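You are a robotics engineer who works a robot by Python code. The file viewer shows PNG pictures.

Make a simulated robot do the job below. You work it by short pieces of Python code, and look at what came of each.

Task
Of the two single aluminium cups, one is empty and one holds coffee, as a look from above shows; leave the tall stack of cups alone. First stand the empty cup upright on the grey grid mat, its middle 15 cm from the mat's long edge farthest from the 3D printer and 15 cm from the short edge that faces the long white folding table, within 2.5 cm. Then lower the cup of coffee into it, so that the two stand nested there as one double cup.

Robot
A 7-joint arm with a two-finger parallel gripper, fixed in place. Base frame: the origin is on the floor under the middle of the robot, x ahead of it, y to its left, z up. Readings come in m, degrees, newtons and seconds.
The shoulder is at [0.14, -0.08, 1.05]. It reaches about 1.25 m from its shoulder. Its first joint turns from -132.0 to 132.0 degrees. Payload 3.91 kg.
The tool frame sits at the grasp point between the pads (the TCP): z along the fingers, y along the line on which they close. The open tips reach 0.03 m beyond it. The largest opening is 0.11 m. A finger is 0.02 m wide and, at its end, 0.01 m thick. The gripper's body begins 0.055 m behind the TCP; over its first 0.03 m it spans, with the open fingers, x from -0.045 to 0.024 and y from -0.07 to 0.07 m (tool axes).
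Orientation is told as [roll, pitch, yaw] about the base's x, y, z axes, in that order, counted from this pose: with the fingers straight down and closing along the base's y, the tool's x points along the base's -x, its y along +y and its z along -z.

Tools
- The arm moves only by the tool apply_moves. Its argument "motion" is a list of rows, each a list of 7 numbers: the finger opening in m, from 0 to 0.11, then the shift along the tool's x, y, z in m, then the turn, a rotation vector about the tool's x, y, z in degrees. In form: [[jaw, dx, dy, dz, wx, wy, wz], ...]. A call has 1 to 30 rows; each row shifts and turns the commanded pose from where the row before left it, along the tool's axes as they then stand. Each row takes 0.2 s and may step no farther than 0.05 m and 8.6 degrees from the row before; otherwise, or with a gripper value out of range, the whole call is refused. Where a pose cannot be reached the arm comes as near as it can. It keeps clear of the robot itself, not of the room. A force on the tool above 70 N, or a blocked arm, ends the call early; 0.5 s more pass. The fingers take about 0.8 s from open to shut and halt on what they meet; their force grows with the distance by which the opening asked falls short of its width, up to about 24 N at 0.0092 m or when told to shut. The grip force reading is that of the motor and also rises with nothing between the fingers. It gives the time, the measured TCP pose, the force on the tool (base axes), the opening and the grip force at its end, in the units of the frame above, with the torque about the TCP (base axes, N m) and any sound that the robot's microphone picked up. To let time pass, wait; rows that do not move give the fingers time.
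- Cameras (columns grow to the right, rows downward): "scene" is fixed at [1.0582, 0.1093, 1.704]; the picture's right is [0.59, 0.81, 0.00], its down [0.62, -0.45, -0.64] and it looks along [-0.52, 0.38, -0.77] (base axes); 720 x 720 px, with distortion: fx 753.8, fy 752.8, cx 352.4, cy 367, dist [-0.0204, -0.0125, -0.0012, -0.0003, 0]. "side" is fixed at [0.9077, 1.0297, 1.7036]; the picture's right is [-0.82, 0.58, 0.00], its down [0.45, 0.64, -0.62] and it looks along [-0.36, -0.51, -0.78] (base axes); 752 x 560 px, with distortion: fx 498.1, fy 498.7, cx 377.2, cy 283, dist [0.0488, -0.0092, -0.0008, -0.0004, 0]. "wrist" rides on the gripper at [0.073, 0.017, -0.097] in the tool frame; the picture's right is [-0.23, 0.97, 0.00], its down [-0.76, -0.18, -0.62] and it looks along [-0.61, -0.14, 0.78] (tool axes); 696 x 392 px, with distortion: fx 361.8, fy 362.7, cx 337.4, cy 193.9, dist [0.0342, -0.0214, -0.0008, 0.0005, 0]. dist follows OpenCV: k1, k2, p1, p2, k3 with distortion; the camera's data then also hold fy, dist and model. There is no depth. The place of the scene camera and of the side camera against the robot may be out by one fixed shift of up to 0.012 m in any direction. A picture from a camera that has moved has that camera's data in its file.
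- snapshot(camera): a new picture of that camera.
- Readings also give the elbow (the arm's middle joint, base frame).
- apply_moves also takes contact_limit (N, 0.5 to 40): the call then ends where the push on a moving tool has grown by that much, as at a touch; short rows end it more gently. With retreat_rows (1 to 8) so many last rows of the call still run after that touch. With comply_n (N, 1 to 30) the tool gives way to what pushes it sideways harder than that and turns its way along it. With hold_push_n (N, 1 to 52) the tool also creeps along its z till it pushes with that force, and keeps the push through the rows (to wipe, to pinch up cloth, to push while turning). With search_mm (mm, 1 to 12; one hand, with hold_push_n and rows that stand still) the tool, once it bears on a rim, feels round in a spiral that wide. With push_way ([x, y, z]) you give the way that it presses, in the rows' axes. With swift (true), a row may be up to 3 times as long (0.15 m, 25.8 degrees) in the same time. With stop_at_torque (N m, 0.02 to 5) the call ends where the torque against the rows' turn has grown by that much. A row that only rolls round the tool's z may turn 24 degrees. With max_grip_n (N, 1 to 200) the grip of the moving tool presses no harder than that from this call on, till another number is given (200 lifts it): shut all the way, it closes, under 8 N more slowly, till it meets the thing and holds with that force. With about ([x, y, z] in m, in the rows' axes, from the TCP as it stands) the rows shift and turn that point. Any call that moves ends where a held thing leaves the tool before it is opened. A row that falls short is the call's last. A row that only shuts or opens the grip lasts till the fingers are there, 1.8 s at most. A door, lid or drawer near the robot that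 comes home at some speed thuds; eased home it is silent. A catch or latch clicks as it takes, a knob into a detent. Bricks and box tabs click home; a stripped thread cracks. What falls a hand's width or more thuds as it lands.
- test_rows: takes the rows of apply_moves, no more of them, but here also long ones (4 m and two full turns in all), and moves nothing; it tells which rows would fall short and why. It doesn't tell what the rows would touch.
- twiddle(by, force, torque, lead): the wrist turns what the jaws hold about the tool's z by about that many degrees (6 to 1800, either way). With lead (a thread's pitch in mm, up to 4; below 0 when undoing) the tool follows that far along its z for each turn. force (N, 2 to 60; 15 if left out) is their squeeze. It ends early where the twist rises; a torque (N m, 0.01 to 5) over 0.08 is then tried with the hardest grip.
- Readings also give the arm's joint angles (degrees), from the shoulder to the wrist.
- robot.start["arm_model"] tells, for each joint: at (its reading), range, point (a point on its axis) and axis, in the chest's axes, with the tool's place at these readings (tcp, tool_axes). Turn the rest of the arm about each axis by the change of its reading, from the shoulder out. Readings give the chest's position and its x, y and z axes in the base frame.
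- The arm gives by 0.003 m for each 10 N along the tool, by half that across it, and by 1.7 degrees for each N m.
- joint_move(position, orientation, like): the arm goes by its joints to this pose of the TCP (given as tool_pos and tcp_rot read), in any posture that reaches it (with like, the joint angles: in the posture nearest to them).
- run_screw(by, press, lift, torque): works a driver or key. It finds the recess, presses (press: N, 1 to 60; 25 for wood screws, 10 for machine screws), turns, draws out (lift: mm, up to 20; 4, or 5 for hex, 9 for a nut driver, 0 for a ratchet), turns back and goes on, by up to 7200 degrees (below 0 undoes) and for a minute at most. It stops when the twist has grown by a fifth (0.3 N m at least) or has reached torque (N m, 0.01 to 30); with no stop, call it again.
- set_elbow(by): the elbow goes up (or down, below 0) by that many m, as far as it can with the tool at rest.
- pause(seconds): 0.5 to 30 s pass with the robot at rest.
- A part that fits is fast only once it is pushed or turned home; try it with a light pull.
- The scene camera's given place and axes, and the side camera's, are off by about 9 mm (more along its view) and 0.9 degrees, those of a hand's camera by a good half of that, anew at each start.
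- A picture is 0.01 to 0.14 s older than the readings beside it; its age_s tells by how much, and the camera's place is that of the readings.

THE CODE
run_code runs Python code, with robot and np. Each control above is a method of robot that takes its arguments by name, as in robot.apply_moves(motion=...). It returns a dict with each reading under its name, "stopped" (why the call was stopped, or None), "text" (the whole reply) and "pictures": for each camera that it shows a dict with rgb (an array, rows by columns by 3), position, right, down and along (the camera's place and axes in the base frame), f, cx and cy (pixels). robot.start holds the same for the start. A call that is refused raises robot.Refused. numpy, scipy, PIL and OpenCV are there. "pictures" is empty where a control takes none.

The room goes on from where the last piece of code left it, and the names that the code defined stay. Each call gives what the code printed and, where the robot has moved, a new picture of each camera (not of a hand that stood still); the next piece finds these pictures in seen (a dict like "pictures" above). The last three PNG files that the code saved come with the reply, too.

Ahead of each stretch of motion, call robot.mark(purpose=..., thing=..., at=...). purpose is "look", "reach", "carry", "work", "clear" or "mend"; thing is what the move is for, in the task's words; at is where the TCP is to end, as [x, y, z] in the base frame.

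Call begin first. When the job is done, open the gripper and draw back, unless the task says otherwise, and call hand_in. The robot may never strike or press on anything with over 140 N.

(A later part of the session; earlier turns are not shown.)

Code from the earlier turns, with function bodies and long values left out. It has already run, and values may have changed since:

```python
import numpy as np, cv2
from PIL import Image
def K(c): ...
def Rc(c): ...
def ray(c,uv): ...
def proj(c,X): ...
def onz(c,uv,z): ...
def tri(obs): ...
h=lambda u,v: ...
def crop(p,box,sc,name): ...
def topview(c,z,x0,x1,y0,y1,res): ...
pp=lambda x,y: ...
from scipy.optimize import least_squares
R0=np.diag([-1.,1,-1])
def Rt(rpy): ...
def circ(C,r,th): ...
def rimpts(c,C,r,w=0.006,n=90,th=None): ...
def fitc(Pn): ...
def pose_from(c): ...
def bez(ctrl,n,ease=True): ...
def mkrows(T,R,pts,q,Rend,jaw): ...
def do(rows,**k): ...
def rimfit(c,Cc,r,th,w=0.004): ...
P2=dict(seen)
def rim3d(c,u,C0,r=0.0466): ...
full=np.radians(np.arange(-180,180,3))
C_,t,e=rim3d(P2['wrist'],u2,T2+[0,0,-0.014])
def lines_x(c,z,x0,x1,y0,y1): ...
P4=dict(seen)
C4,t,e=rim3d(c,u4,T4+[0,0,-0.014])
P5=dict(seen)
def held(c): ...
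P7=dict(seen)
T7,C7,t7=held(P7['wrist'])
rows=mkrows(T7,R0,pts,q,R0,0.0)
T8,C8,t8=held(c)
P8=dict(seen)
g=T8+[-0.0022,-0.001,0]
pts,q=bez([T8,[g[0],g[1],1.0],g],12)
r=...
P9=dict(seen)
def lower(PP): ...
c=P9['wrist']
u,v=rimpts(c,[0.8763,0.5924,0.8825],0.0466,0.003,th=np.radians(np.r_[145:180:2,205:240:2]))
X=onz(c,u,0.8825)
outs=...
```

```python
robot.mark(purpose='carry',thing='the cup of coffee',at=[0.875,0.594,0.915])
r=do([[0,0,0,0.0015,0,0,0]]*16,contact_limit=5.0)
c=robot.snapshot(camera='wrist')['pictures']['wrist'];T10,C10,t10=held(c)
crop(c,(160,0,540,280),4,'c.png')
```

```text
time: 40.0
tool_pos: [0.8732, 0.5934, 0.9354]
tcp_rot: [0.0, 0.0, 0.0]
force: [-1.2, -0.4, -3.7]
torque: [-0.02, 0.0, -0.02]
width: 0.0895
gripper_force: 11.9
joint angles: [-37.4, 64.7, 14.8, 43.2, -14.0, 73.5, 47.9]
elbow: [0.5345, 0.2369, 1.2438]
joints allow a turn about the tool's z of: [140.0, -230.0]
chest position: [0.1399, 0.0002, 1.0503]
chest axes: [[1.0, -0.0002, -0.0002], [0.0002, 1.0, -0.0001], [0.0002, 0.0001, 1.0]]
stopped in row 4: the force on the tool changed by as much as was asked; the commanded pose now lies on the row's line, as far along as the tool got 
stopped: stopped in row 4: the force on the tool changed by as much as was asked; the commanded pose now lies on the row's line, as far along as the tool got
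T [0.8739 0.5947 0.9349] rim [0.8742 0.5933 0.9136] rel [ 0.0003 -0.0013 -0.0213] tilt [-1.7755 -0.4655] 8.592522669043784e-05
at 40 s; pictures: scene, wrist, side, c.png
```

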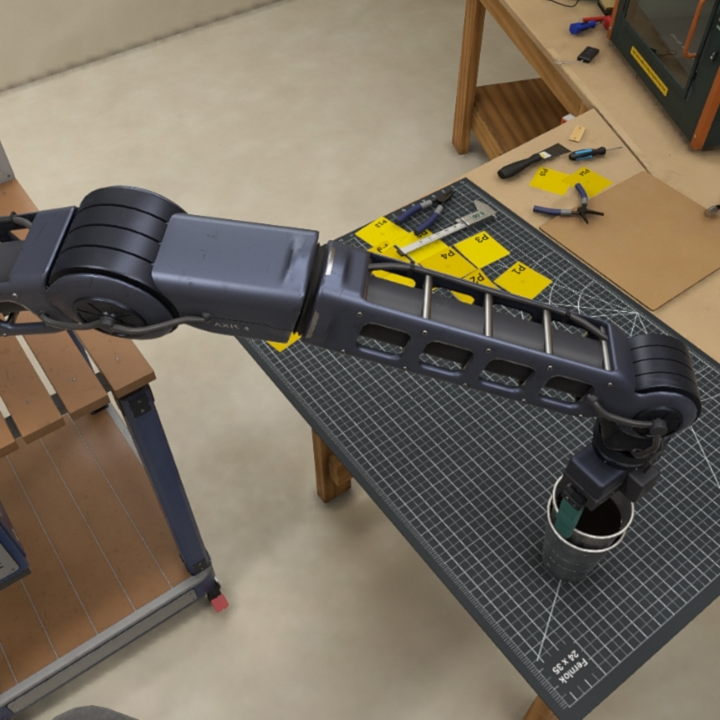

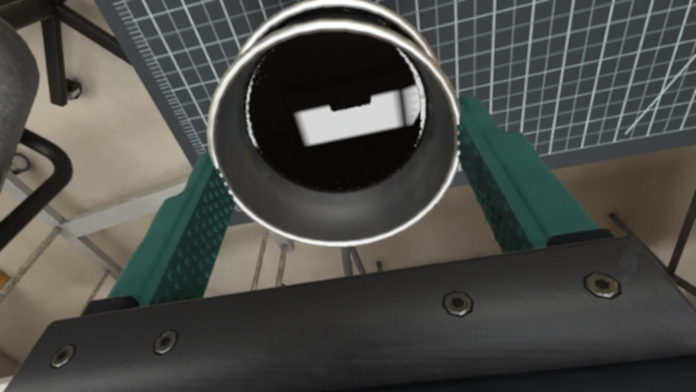

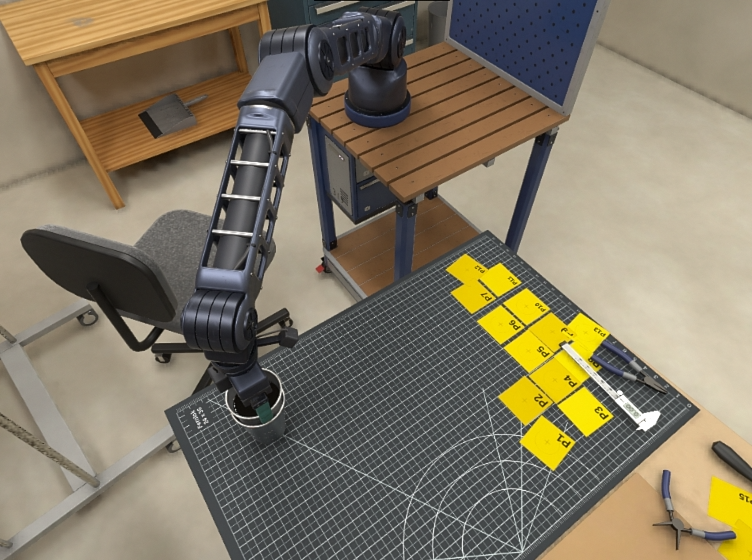

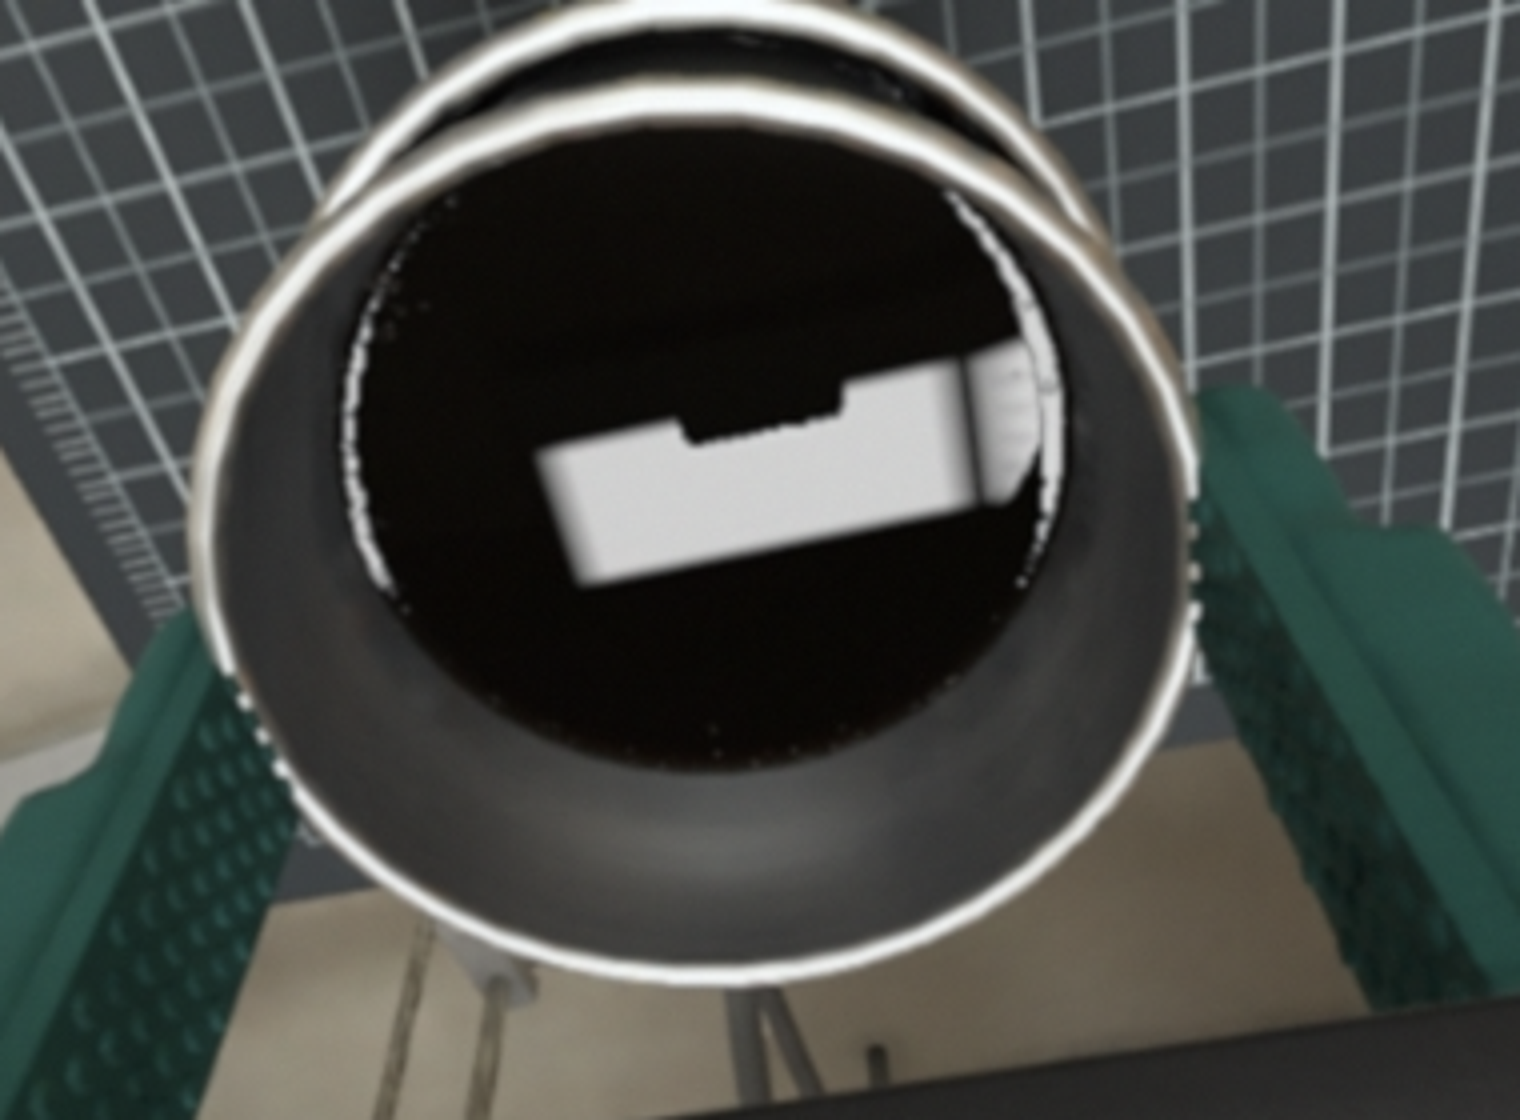

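```python
P10=dict(seen);lower(P10)
def avg(n,k=4):
    ps=[robot.snapshot(camera=n)['pictures'][n] for _ in range(k)]
    return dict(ps[-1],rgb=np.mean([p['rgb'] for p in ps],0).astype('u1'))
A={n:avg(n) for n in ('scene','side')}
for n,b in (('scene',(535,505,625,595)),('side',(220,385,295,460))):
    o=[np.array(Image.fromarray(p['rgb']).crop(b).resize((720,720),Image.BICUBIC)).astype(float) for p in (P5[n],A[n])]
    df=np.clip(128+3*(o[1]-o[0]),0,255)
    o=[np.clip((x-25)*2.2,0,255) for x in o]
    Image.fromarray(np.hstack(o+[df]).astype('u1')).save(n+'_d.png')
```

```text
scene lower cup moved [-0.002   0.0019]
side lower cup moved [-0.002   0.0023]
at 40 s; pictures: none, as the robot has not moved
```

```python
import os;print(os.getcwd(),[f for f in os.listdir('.') if '_d' in f])
Image.open('scene_d.png').save('a.png');Image.open('side_d.png').save('b.png')
```

```text
/workdir/runs/start0 ['scene_d.png', 'side_d.png']
at 40 s; pictures: none, as the robot has not moved
```

View /workdir/runs/start0/scene_d.png

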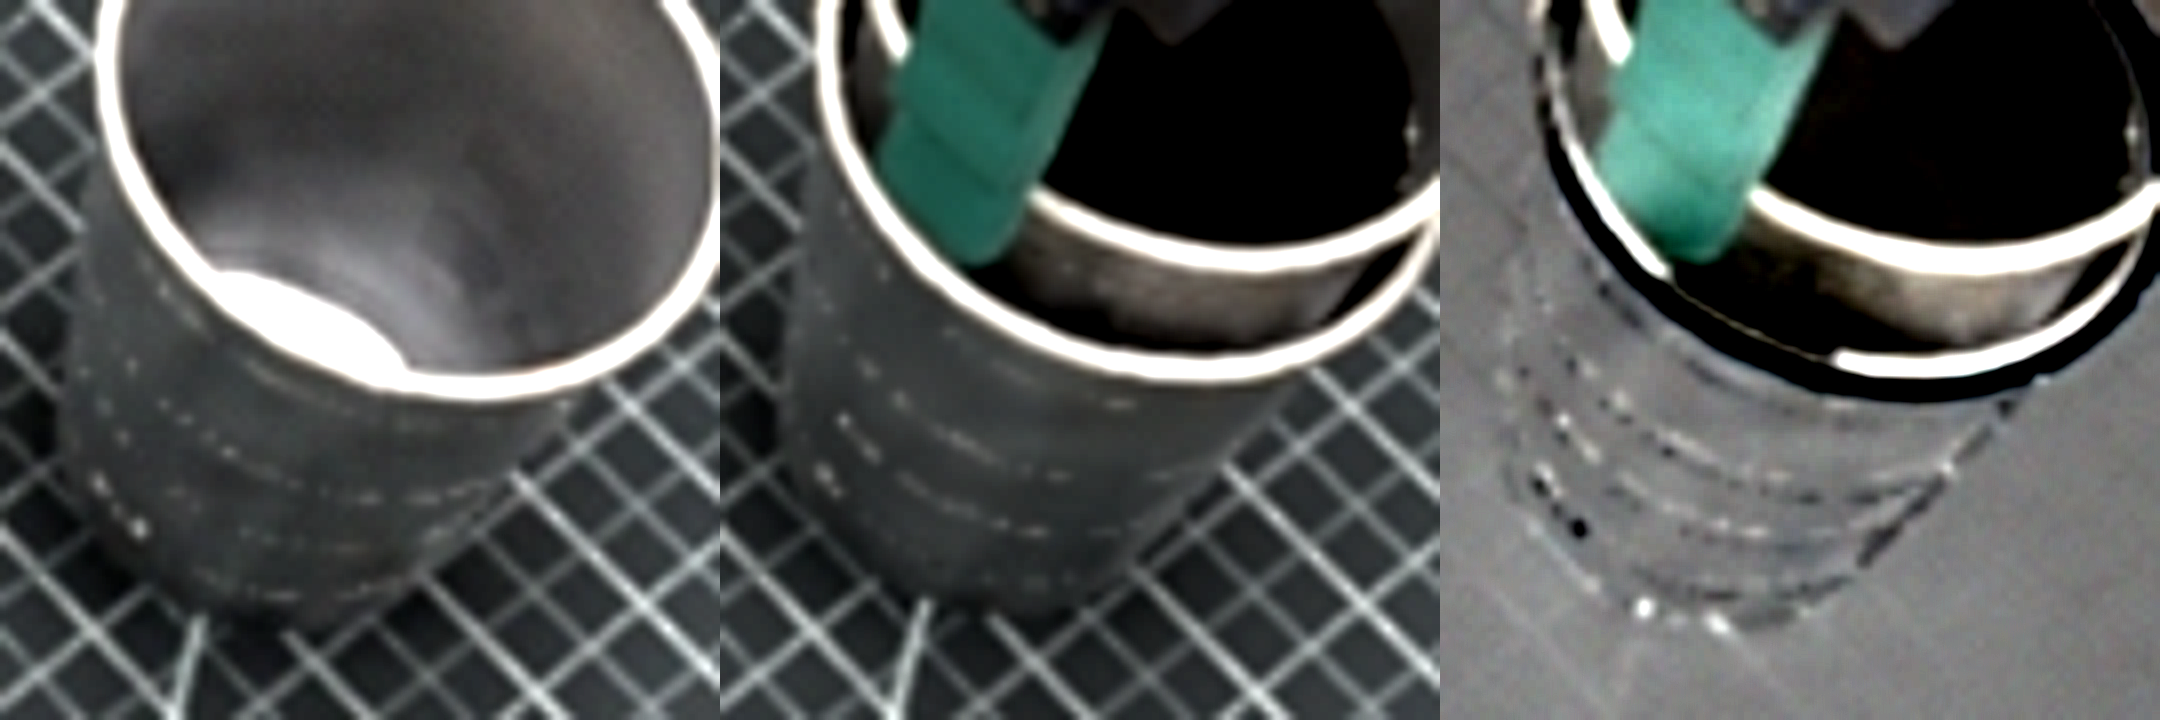

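View /workdir/runs/start0/side_d.png

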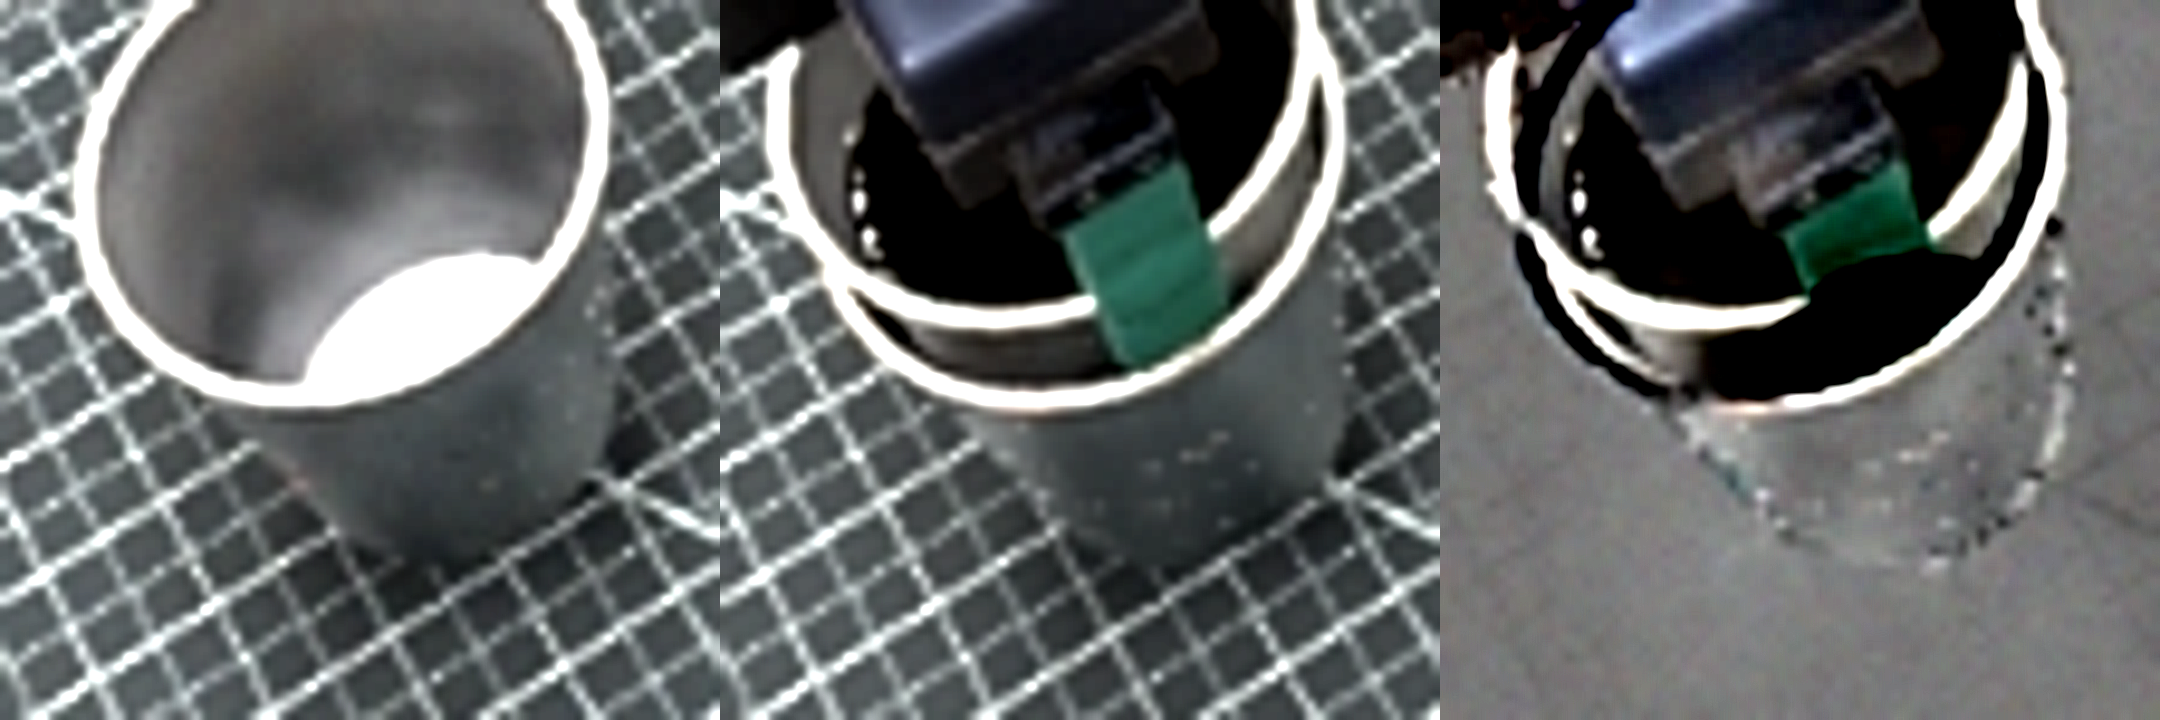

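```python
def prof(c,C,th,w=0.003):
    u,v=rimpts(c,C,0.0466,w,th=th);X=onz(c,u,C[2]);p,e=fitc(X)
    a=np.arctan2(X[:,1]-p[1],X[:,0]-p[0]);rr=np.hypot(X[:,0]-p[0],X[:,1]-p[1]);return p,np.degrees(a),rr*1000
th=np.radians(np.arange(0,360,10))
np.set_printoptions(precision=1,linewidth=220)
print(np.degrees(th))
for nm,c,C in (('free E',P2['wrist'],C_),('held E',P4['wrist'],C4),('held C',P7['wrist'],C7),('now',P10['wrist'],pose_from(P10['wrist'])[0]+C10-T10)):
    p,a,rr=prof(c,C,th);print(nm,p*1000,'\n',rr)
np.set_printoptions(precision=4)
o=[]
for n,C in (('scene',(0.866,0.598)),('side',(0.860,0.595))):
    im=topview(P8[n],1.033,C[0]-.07,C[0]+.07,C[1]-.07,C[1]+.07,0.0002)[:700,:700].copy()
    cv2.circle(im,(350,350),230,(255,0,0),1);o.append(im)
im=topview(P8['wrist'],1.0192,C8[0]-.07,C8[0]+.07,C8[1]-.07,C8[1]+.07,0.0002)[:700,:700].copy();cv2.circle(im,(350,350),233,(255,0,0),1);o.append(im)
Image.fromarray(np.hstack(o)).save('oval.png')
```

```text
[  0.  10.  20.  30.  40.  50.  60.  70.  80.  90. 100. 110. 120. 130. 140. 150. 160. 170. 180. 190. 200. 210. 220. 230. 240. 250. 260. 270. 280. 290. 300. 310. 320. 330. 340. 350.]
free E [288.3 511.9  46.6] 
 [46.7 46.8 46.7 46.7 46.6 46.5 46.6 46.6 46.7 46.7 46.6 46.5 46.4 46.4 46.4 46.8 47.  47.  46.7 46.6 46.7 46.7 46.7 46.6 46.7 46.6 46.5 46.6 46.7 46.6 46.6 46.7 46.6 46.5 46.5 46.7]
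held E [876.6 592.3  46.8] 
 [47.2 47.1 47.1 46.9 46.9 47.  46.9 46.9 46.7 46.1 46.5 46.5 46.4 46.5 46.7 46.9 47.1 47.2 47.1 47.2 47.2 47.2 47.1 46.8 46.7 46.6 46.4 46.3 46.6 46.7 46.7 46.8 46.8 46.8 46.8 46.9]
held C [679.9 560.   47. ] 
 [47.4 47.5 47.4 47.2 47.  47.  46.9 46.9 46.7 45.9 46.5 46.5 46.7 46.8 47.  47.1 47.3 47.6 47.4 47.4 47.4 47.3 47.2 47.  46.7 46.5 46.4 45.2 46.2 46.8 46.8 46.9 47.  47.2 47.1 47.2]
now [874.8 593.5  47. ] 
 [47.4 47.4 47.3 47.2 47.  47.  46.9 46.9 46.7 46.1 46.7 46.7 46.8 46.9 47.1 47.2 47.5 47.5 47.5 47.5 49.6 47.3 47.1 46.9 46.7 46.6 46.4 45.2 46.2 46.8 47.  47.  47.3 47.2 47.1 47.4]
at 40 s; pictures: none, as the robot has not moved
```

View /workdir/runs/start0/oval.png

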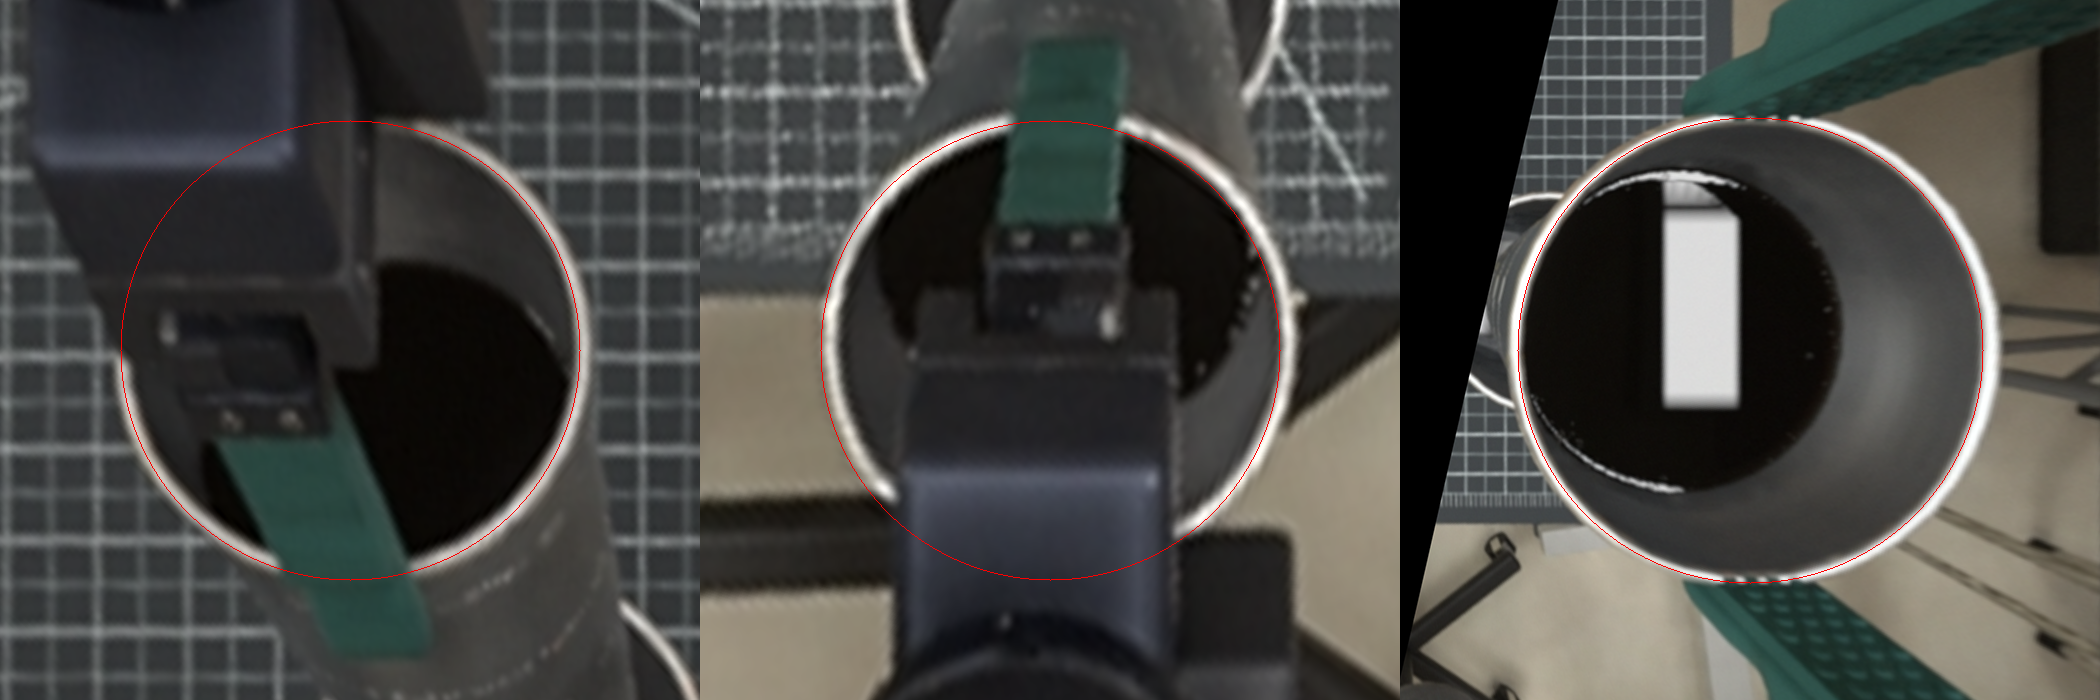

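```python
robot.mark(purpose='carry',thing='the cup of coffee',at=[0.874,0.594,0.933])
r=do([[0,0,0,0.0007,0,0,0]]*3+[[0,0,0,0,0,0,0]]*3,max_grip_n=6)
c=robot.snapshot(camera='wrist')['pictures']['wrist'];T11,C11,t11=held(c)
```

```text
time: 41.3
tool_pos: [0.8744, 0.5924, 0.9354]
tcp_rot: [0.2, 0.1, 0.1]
force: [-0.2, -0.3, 0.1]
mean force: [0.16, 0.75, -0.82]
torque: [0.04, 0.04, 0.03]
width: 0.0899
gripper_force: 7.4
joint angles: [-37.2, 64.6, 14.9, 43.4, -13.8, 73.1, 47.8]
elbow: [0.5368, 0.2363, 1.2438]
joints allow a turn about the tool's z of: [140.0, -230.0]
chest position: [0.1398, 0.0001, 1.0503]
chest axes: [[1.0, -0.0002, -0.0001], [0.0002, 1.0, 0.0], [0.0001, 0.0, 1.0]] 
stopped: None
T [0.8738 0.5937 0.9358] rim [0.8739 0.5927 0.9151] rel [ 0.0001 -0.0011 -0.0207] tilt [-0.7191 -0.3352] 0.00010646940620918227
at 41 s; pictures: scene, wrist, side
```

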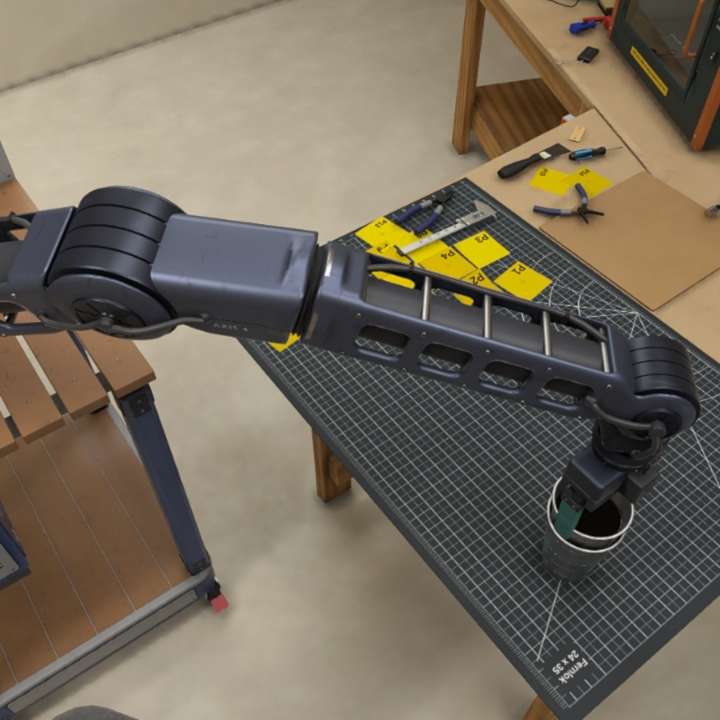

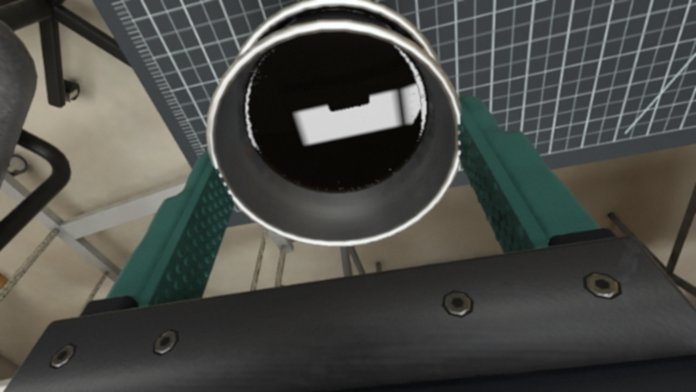

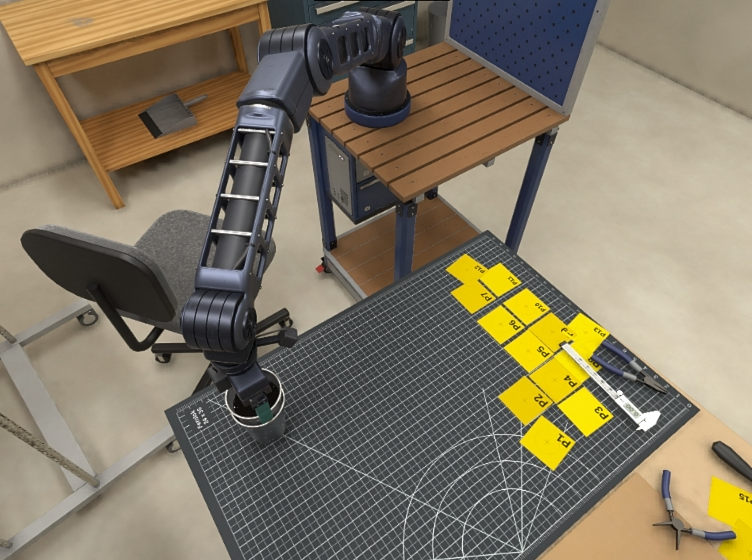

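```python
robot.mark(purpose='clear',thing='the cup of coffee',at=[0.82,0.57,1.05])
r=do([[0.11,0,0,0,0,0,0]])
c=robot.snapshot(camera='wrist')['pictures']['wrist'];T12,C12,t12=held(c)
crop(c,(160,0,540,280),4,'c.png')
```

```text
time: 42.0
tool_pos: [0.874, 0.5939, 0.9338]
tcp_rot: [0.1, 0.1, 0.1]
force: [-0.9, -0.2, 0.3]
mean force: [-0.19, -0.03, 0.28]
torque: [-0.02, -0.04, 0.01]
width: 0.1097
gripper_force: 0.1
joint angles: [-37.2, 64.7, 14.8, 43.3, -13.8, 73.2, 47.8]
elbow: [0.5339, 0.2394, 1.2415]
joints allow a turn about the tool's z of: [140.0, -230.0]
chest position: [0.1398, 0.0001, 1.0503]
chest axes: [[1.0, -0.0002, -0.0001], [0.0002, 1.0, 0.0], [0.0001, 0.0, 1.0]] 
stopped: None
T [0.875  0.5929 0.9334] rim [0.8744 0.5924 0.9153] rel [-0.0007 -0.0005 -0.0182] tilt [-0.1961 -0.196 ] 7.04206516263968e-05
at 42 s; pictures: scene, wrist, side, c.png
```

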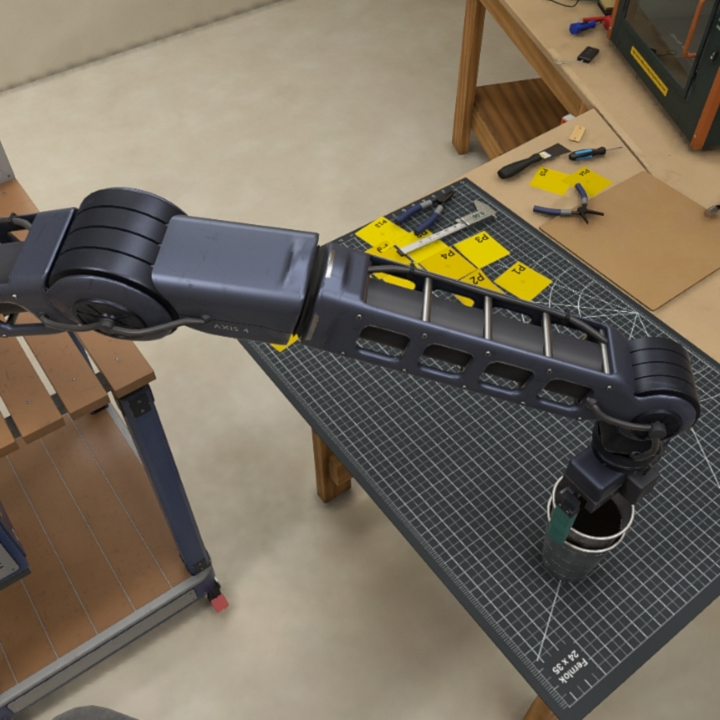

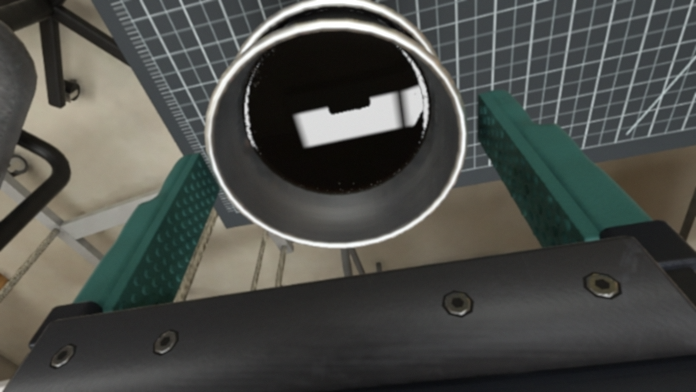

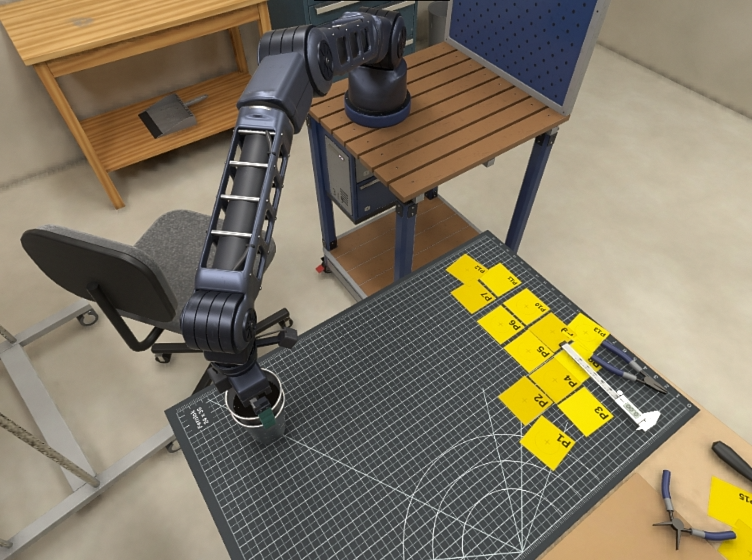

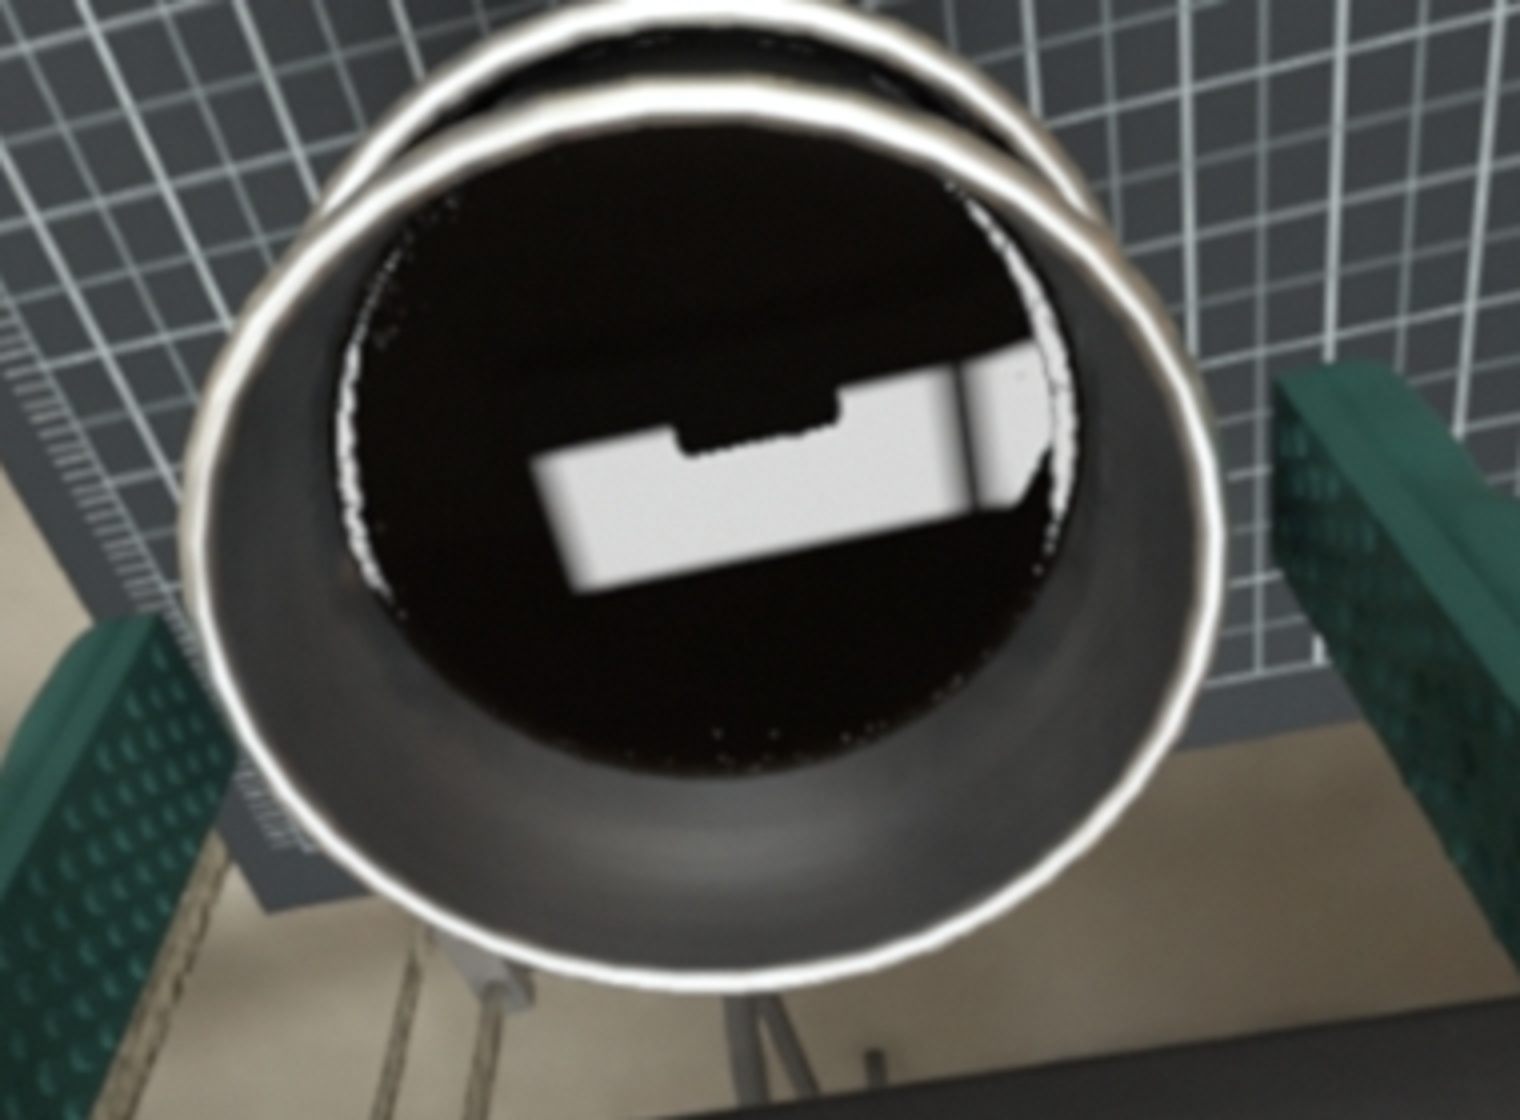

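```python
g=np.array([0.79,0.56,1.07])
robot.mark(purpose='clear',thing='the double cup',at=g.tolist())
pts,q=bez([T12,T12+[0,0,0.06],T12+[0,0,0.10],g],11)
r=do(mkrows(T12,R0,pts,q,R0,0.11))
F={n:robot.snapshot(camera=n)['pictures'][n] for n in ('scene','side','wrist')}
lower(F)
c=F['wrist'];u,p,e=rimfit(c,C12,0.0466,np.radians(np.arange(-110,110,3)),0.003);print('upper rim',p,e)
im=topview(c,0.761,0.76,1.08,0.40,0.80,0.0004)
cv2.line(im,(int((p[0]+.15-.76)/.0004),0),(int((p[0]+.15-.76)/.0004),2000),(255,0,0),1)
cv2.line(im,(0,int((.8-p[1]+.15)/.0004)),(2000,int((.8-p[1]+.15)/.0004)),(255,0,0),1)
Image.fromarray(im).save('b.png')
outs=[np.array(Image.fromarray(F[n]['rgb']).crop(b).resize((780,780),Image.BICUBIC)) for n,b in (('scene',(522,462,652,592)),('side',(200,345,310,455)))]
Image.fromarray((255*(np.hstack(outs)/255.)**0.7).astype('u1')).save('a.png')
```

```text
time: 44.7
tool_pos: [0.788, 0.561, 1.0702]
tcp_rot: [0.2, 0.1, 0.1]
force: [-0.4, -0.3, -0.3]
torque: [-0.03, 0.01, -0.05]
width: 0.1097
gripper_force: 0.1
joint angles: [-36.9, 47.3, 15.3, 61.7, -11.6, 72.3, 51.0]
elbow: [0.4729, 0.1838, 1.3869]
joints allow a turn about the tool's z of: [140.0, -240.0]
chest position: [0.1398, 0.0001, 1.0503]
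chest axes: [[1.0, -0.0002, -0.0001], [0.0002, 1.0, 0.0], [0.0001, 0.0, 1.0]] 
stopped: None
scene lower cup moved [-0.0018  0.0018]
side lower cup moved [-0.0019  0.0023]
upper rim [0.8725 0.5918 0.0466] 5.4022380668941605e-05
at 45 s; pictures: scene, wrist, side, b.png, a.png
```

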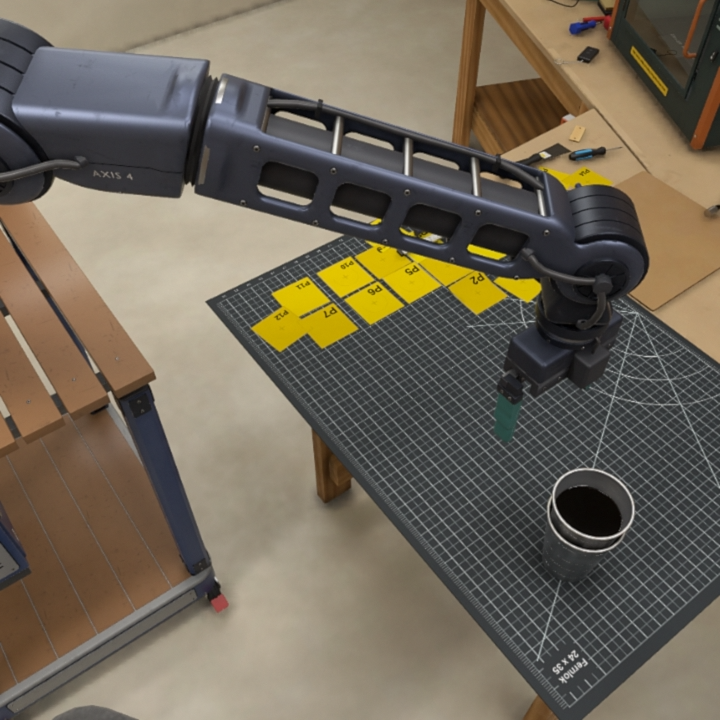

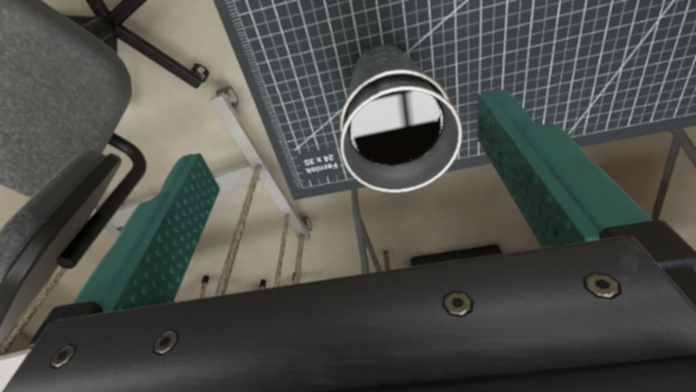

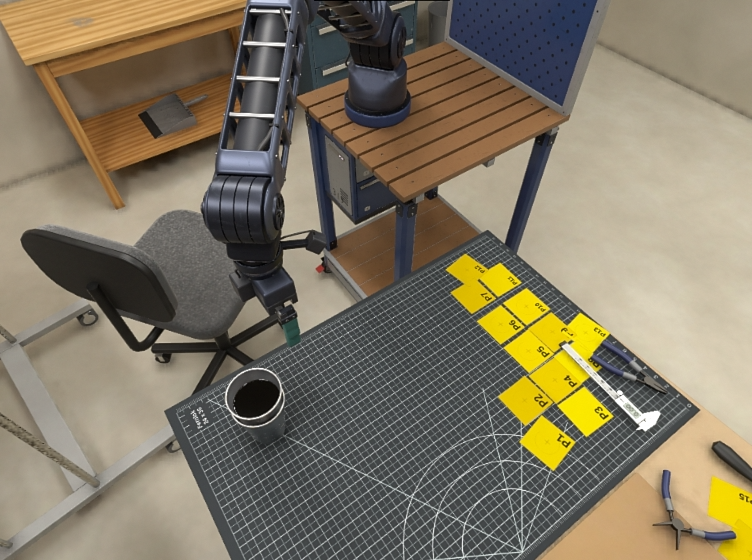

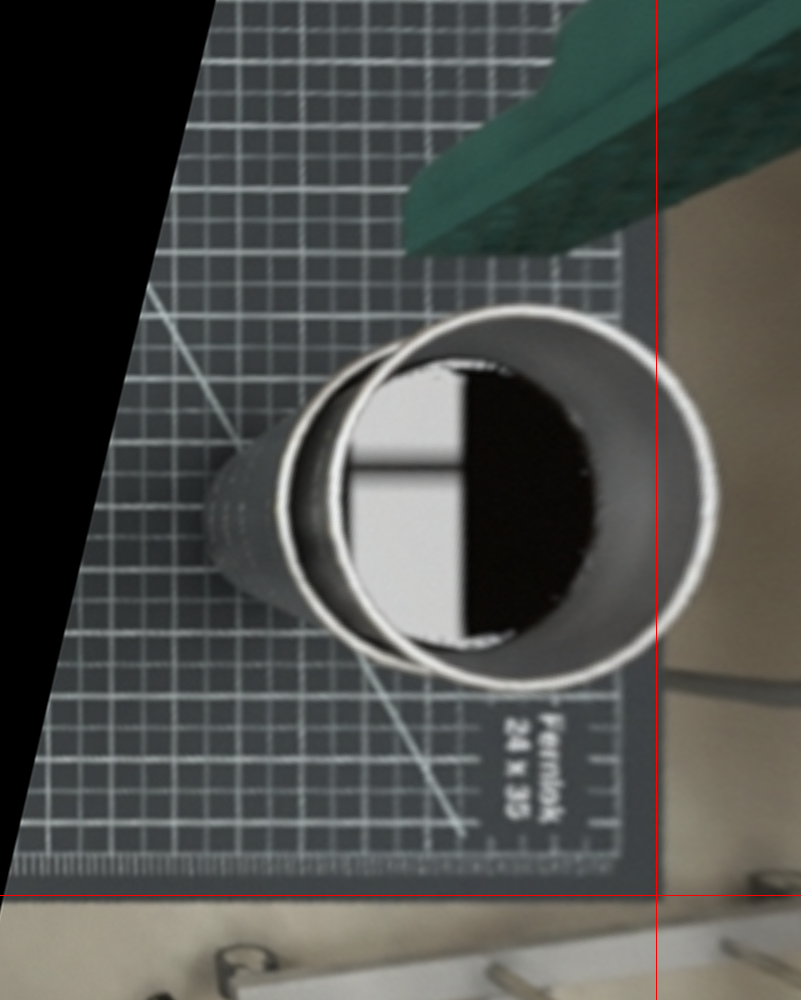

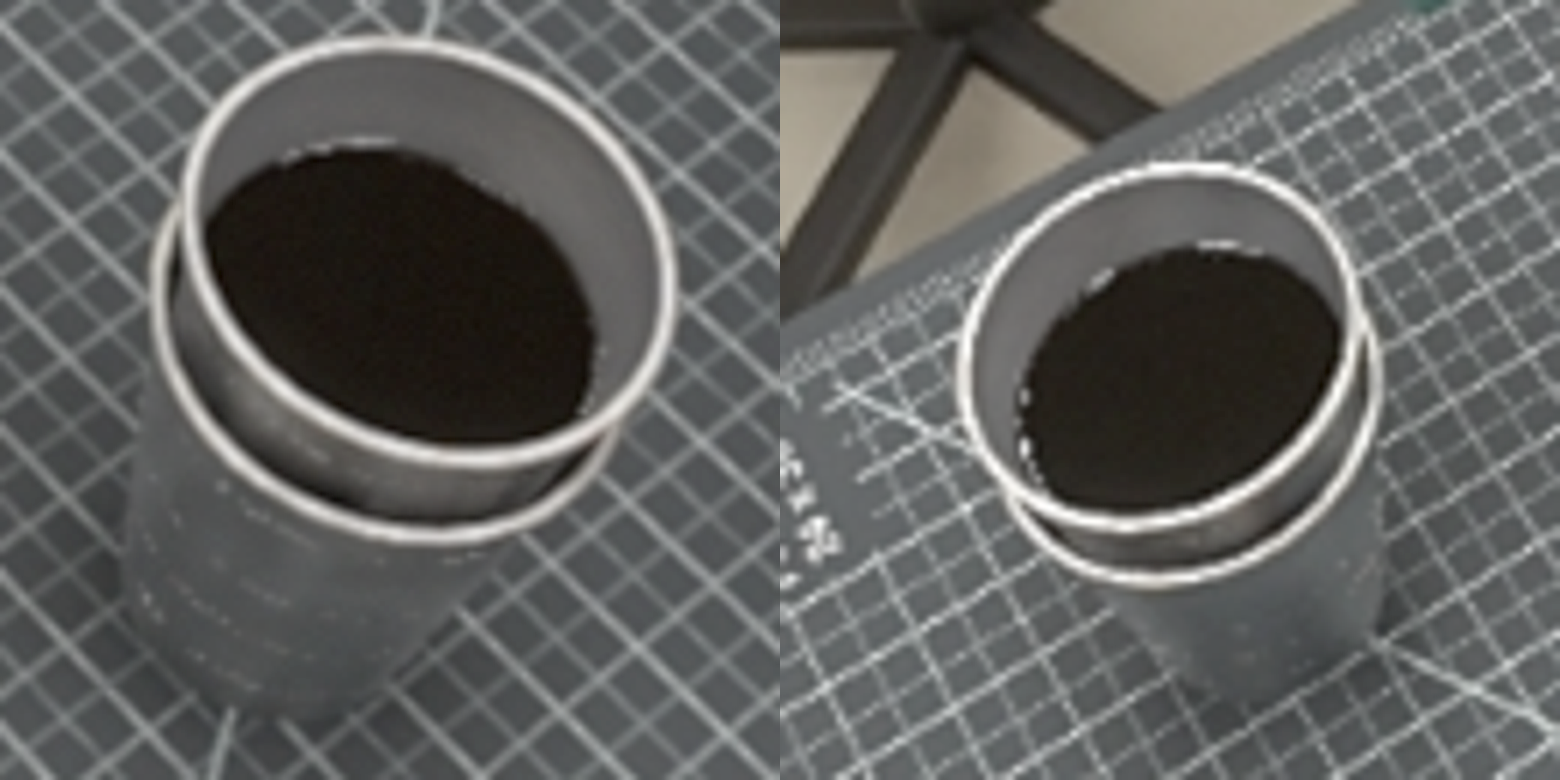

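```python
robot.pause(seconds=2)
G={n:robot.snapshot(camera=n)['pictures'][n] for n in ('scene','side','wrist')}
lower(G)
for nm,PP in (('before',F),('after',G)):
    for n,C0 in (('scene',[0.8642,0.5992,0.928]),('side',[0.858,0.5957,0.928])):
        u,p,e=rimfit(PP[n],C0,0.046,full,0.003);print(nm,n,'upper minus lower',p[:2]-C0[:2],p[2],e)
```

```text
scene lower cup moved [-0.0018  0.0018]
side lower cup moved [-0.0019  0.0023]
before scene upper minus lower [-0.0002  0.0002] 0.04633837932303549 0.00013136157987717056
before side upper minus lower [ 0.0002 -0.0002] 0.04591263617135574 0.00012467964966672226
after scene upper minus lower [-0.0002  0.0002] 0.0463393567636072 0.00012948759737520937
after side upper minus lower [ 0.0002 -0.0002] 0.04591432811503136 0.00012231284460533648
at 47 s; pictures: scene, wrist, side
```

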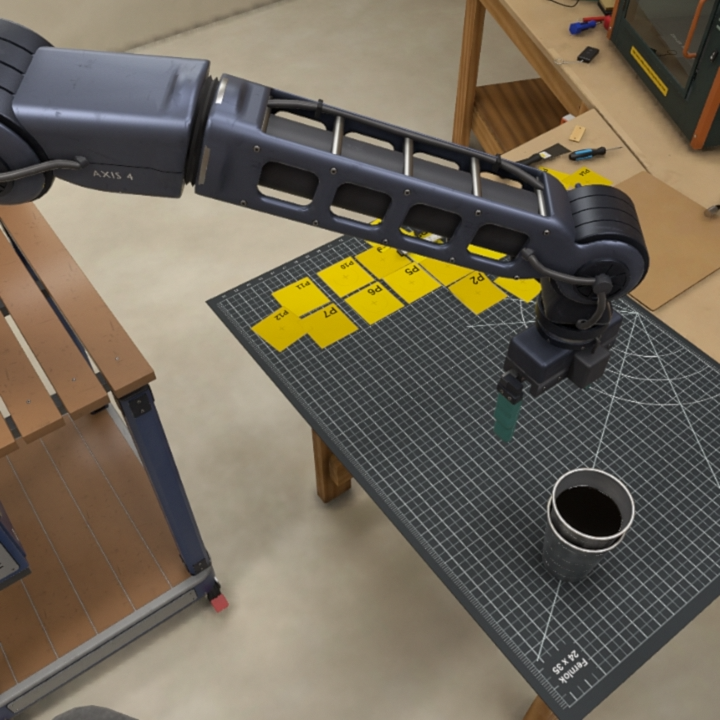

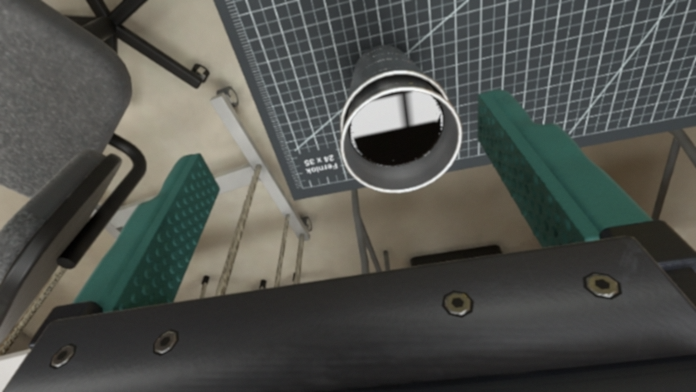

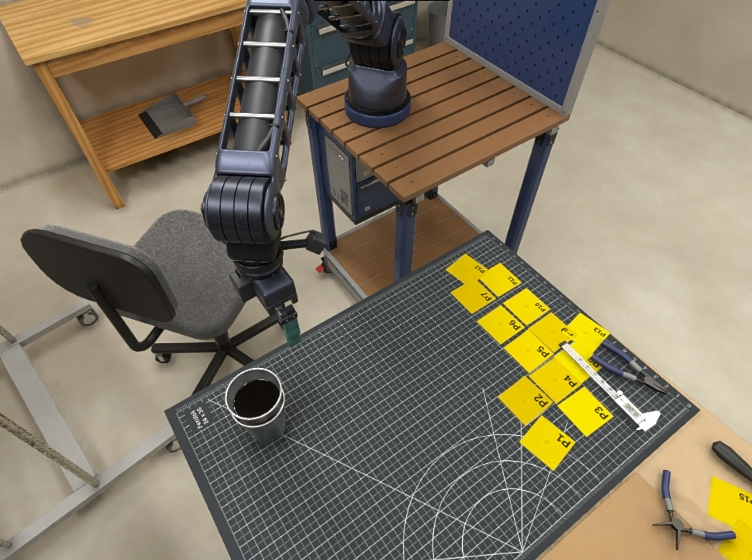

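Request:
hand_in()

```text
Handed in.
```

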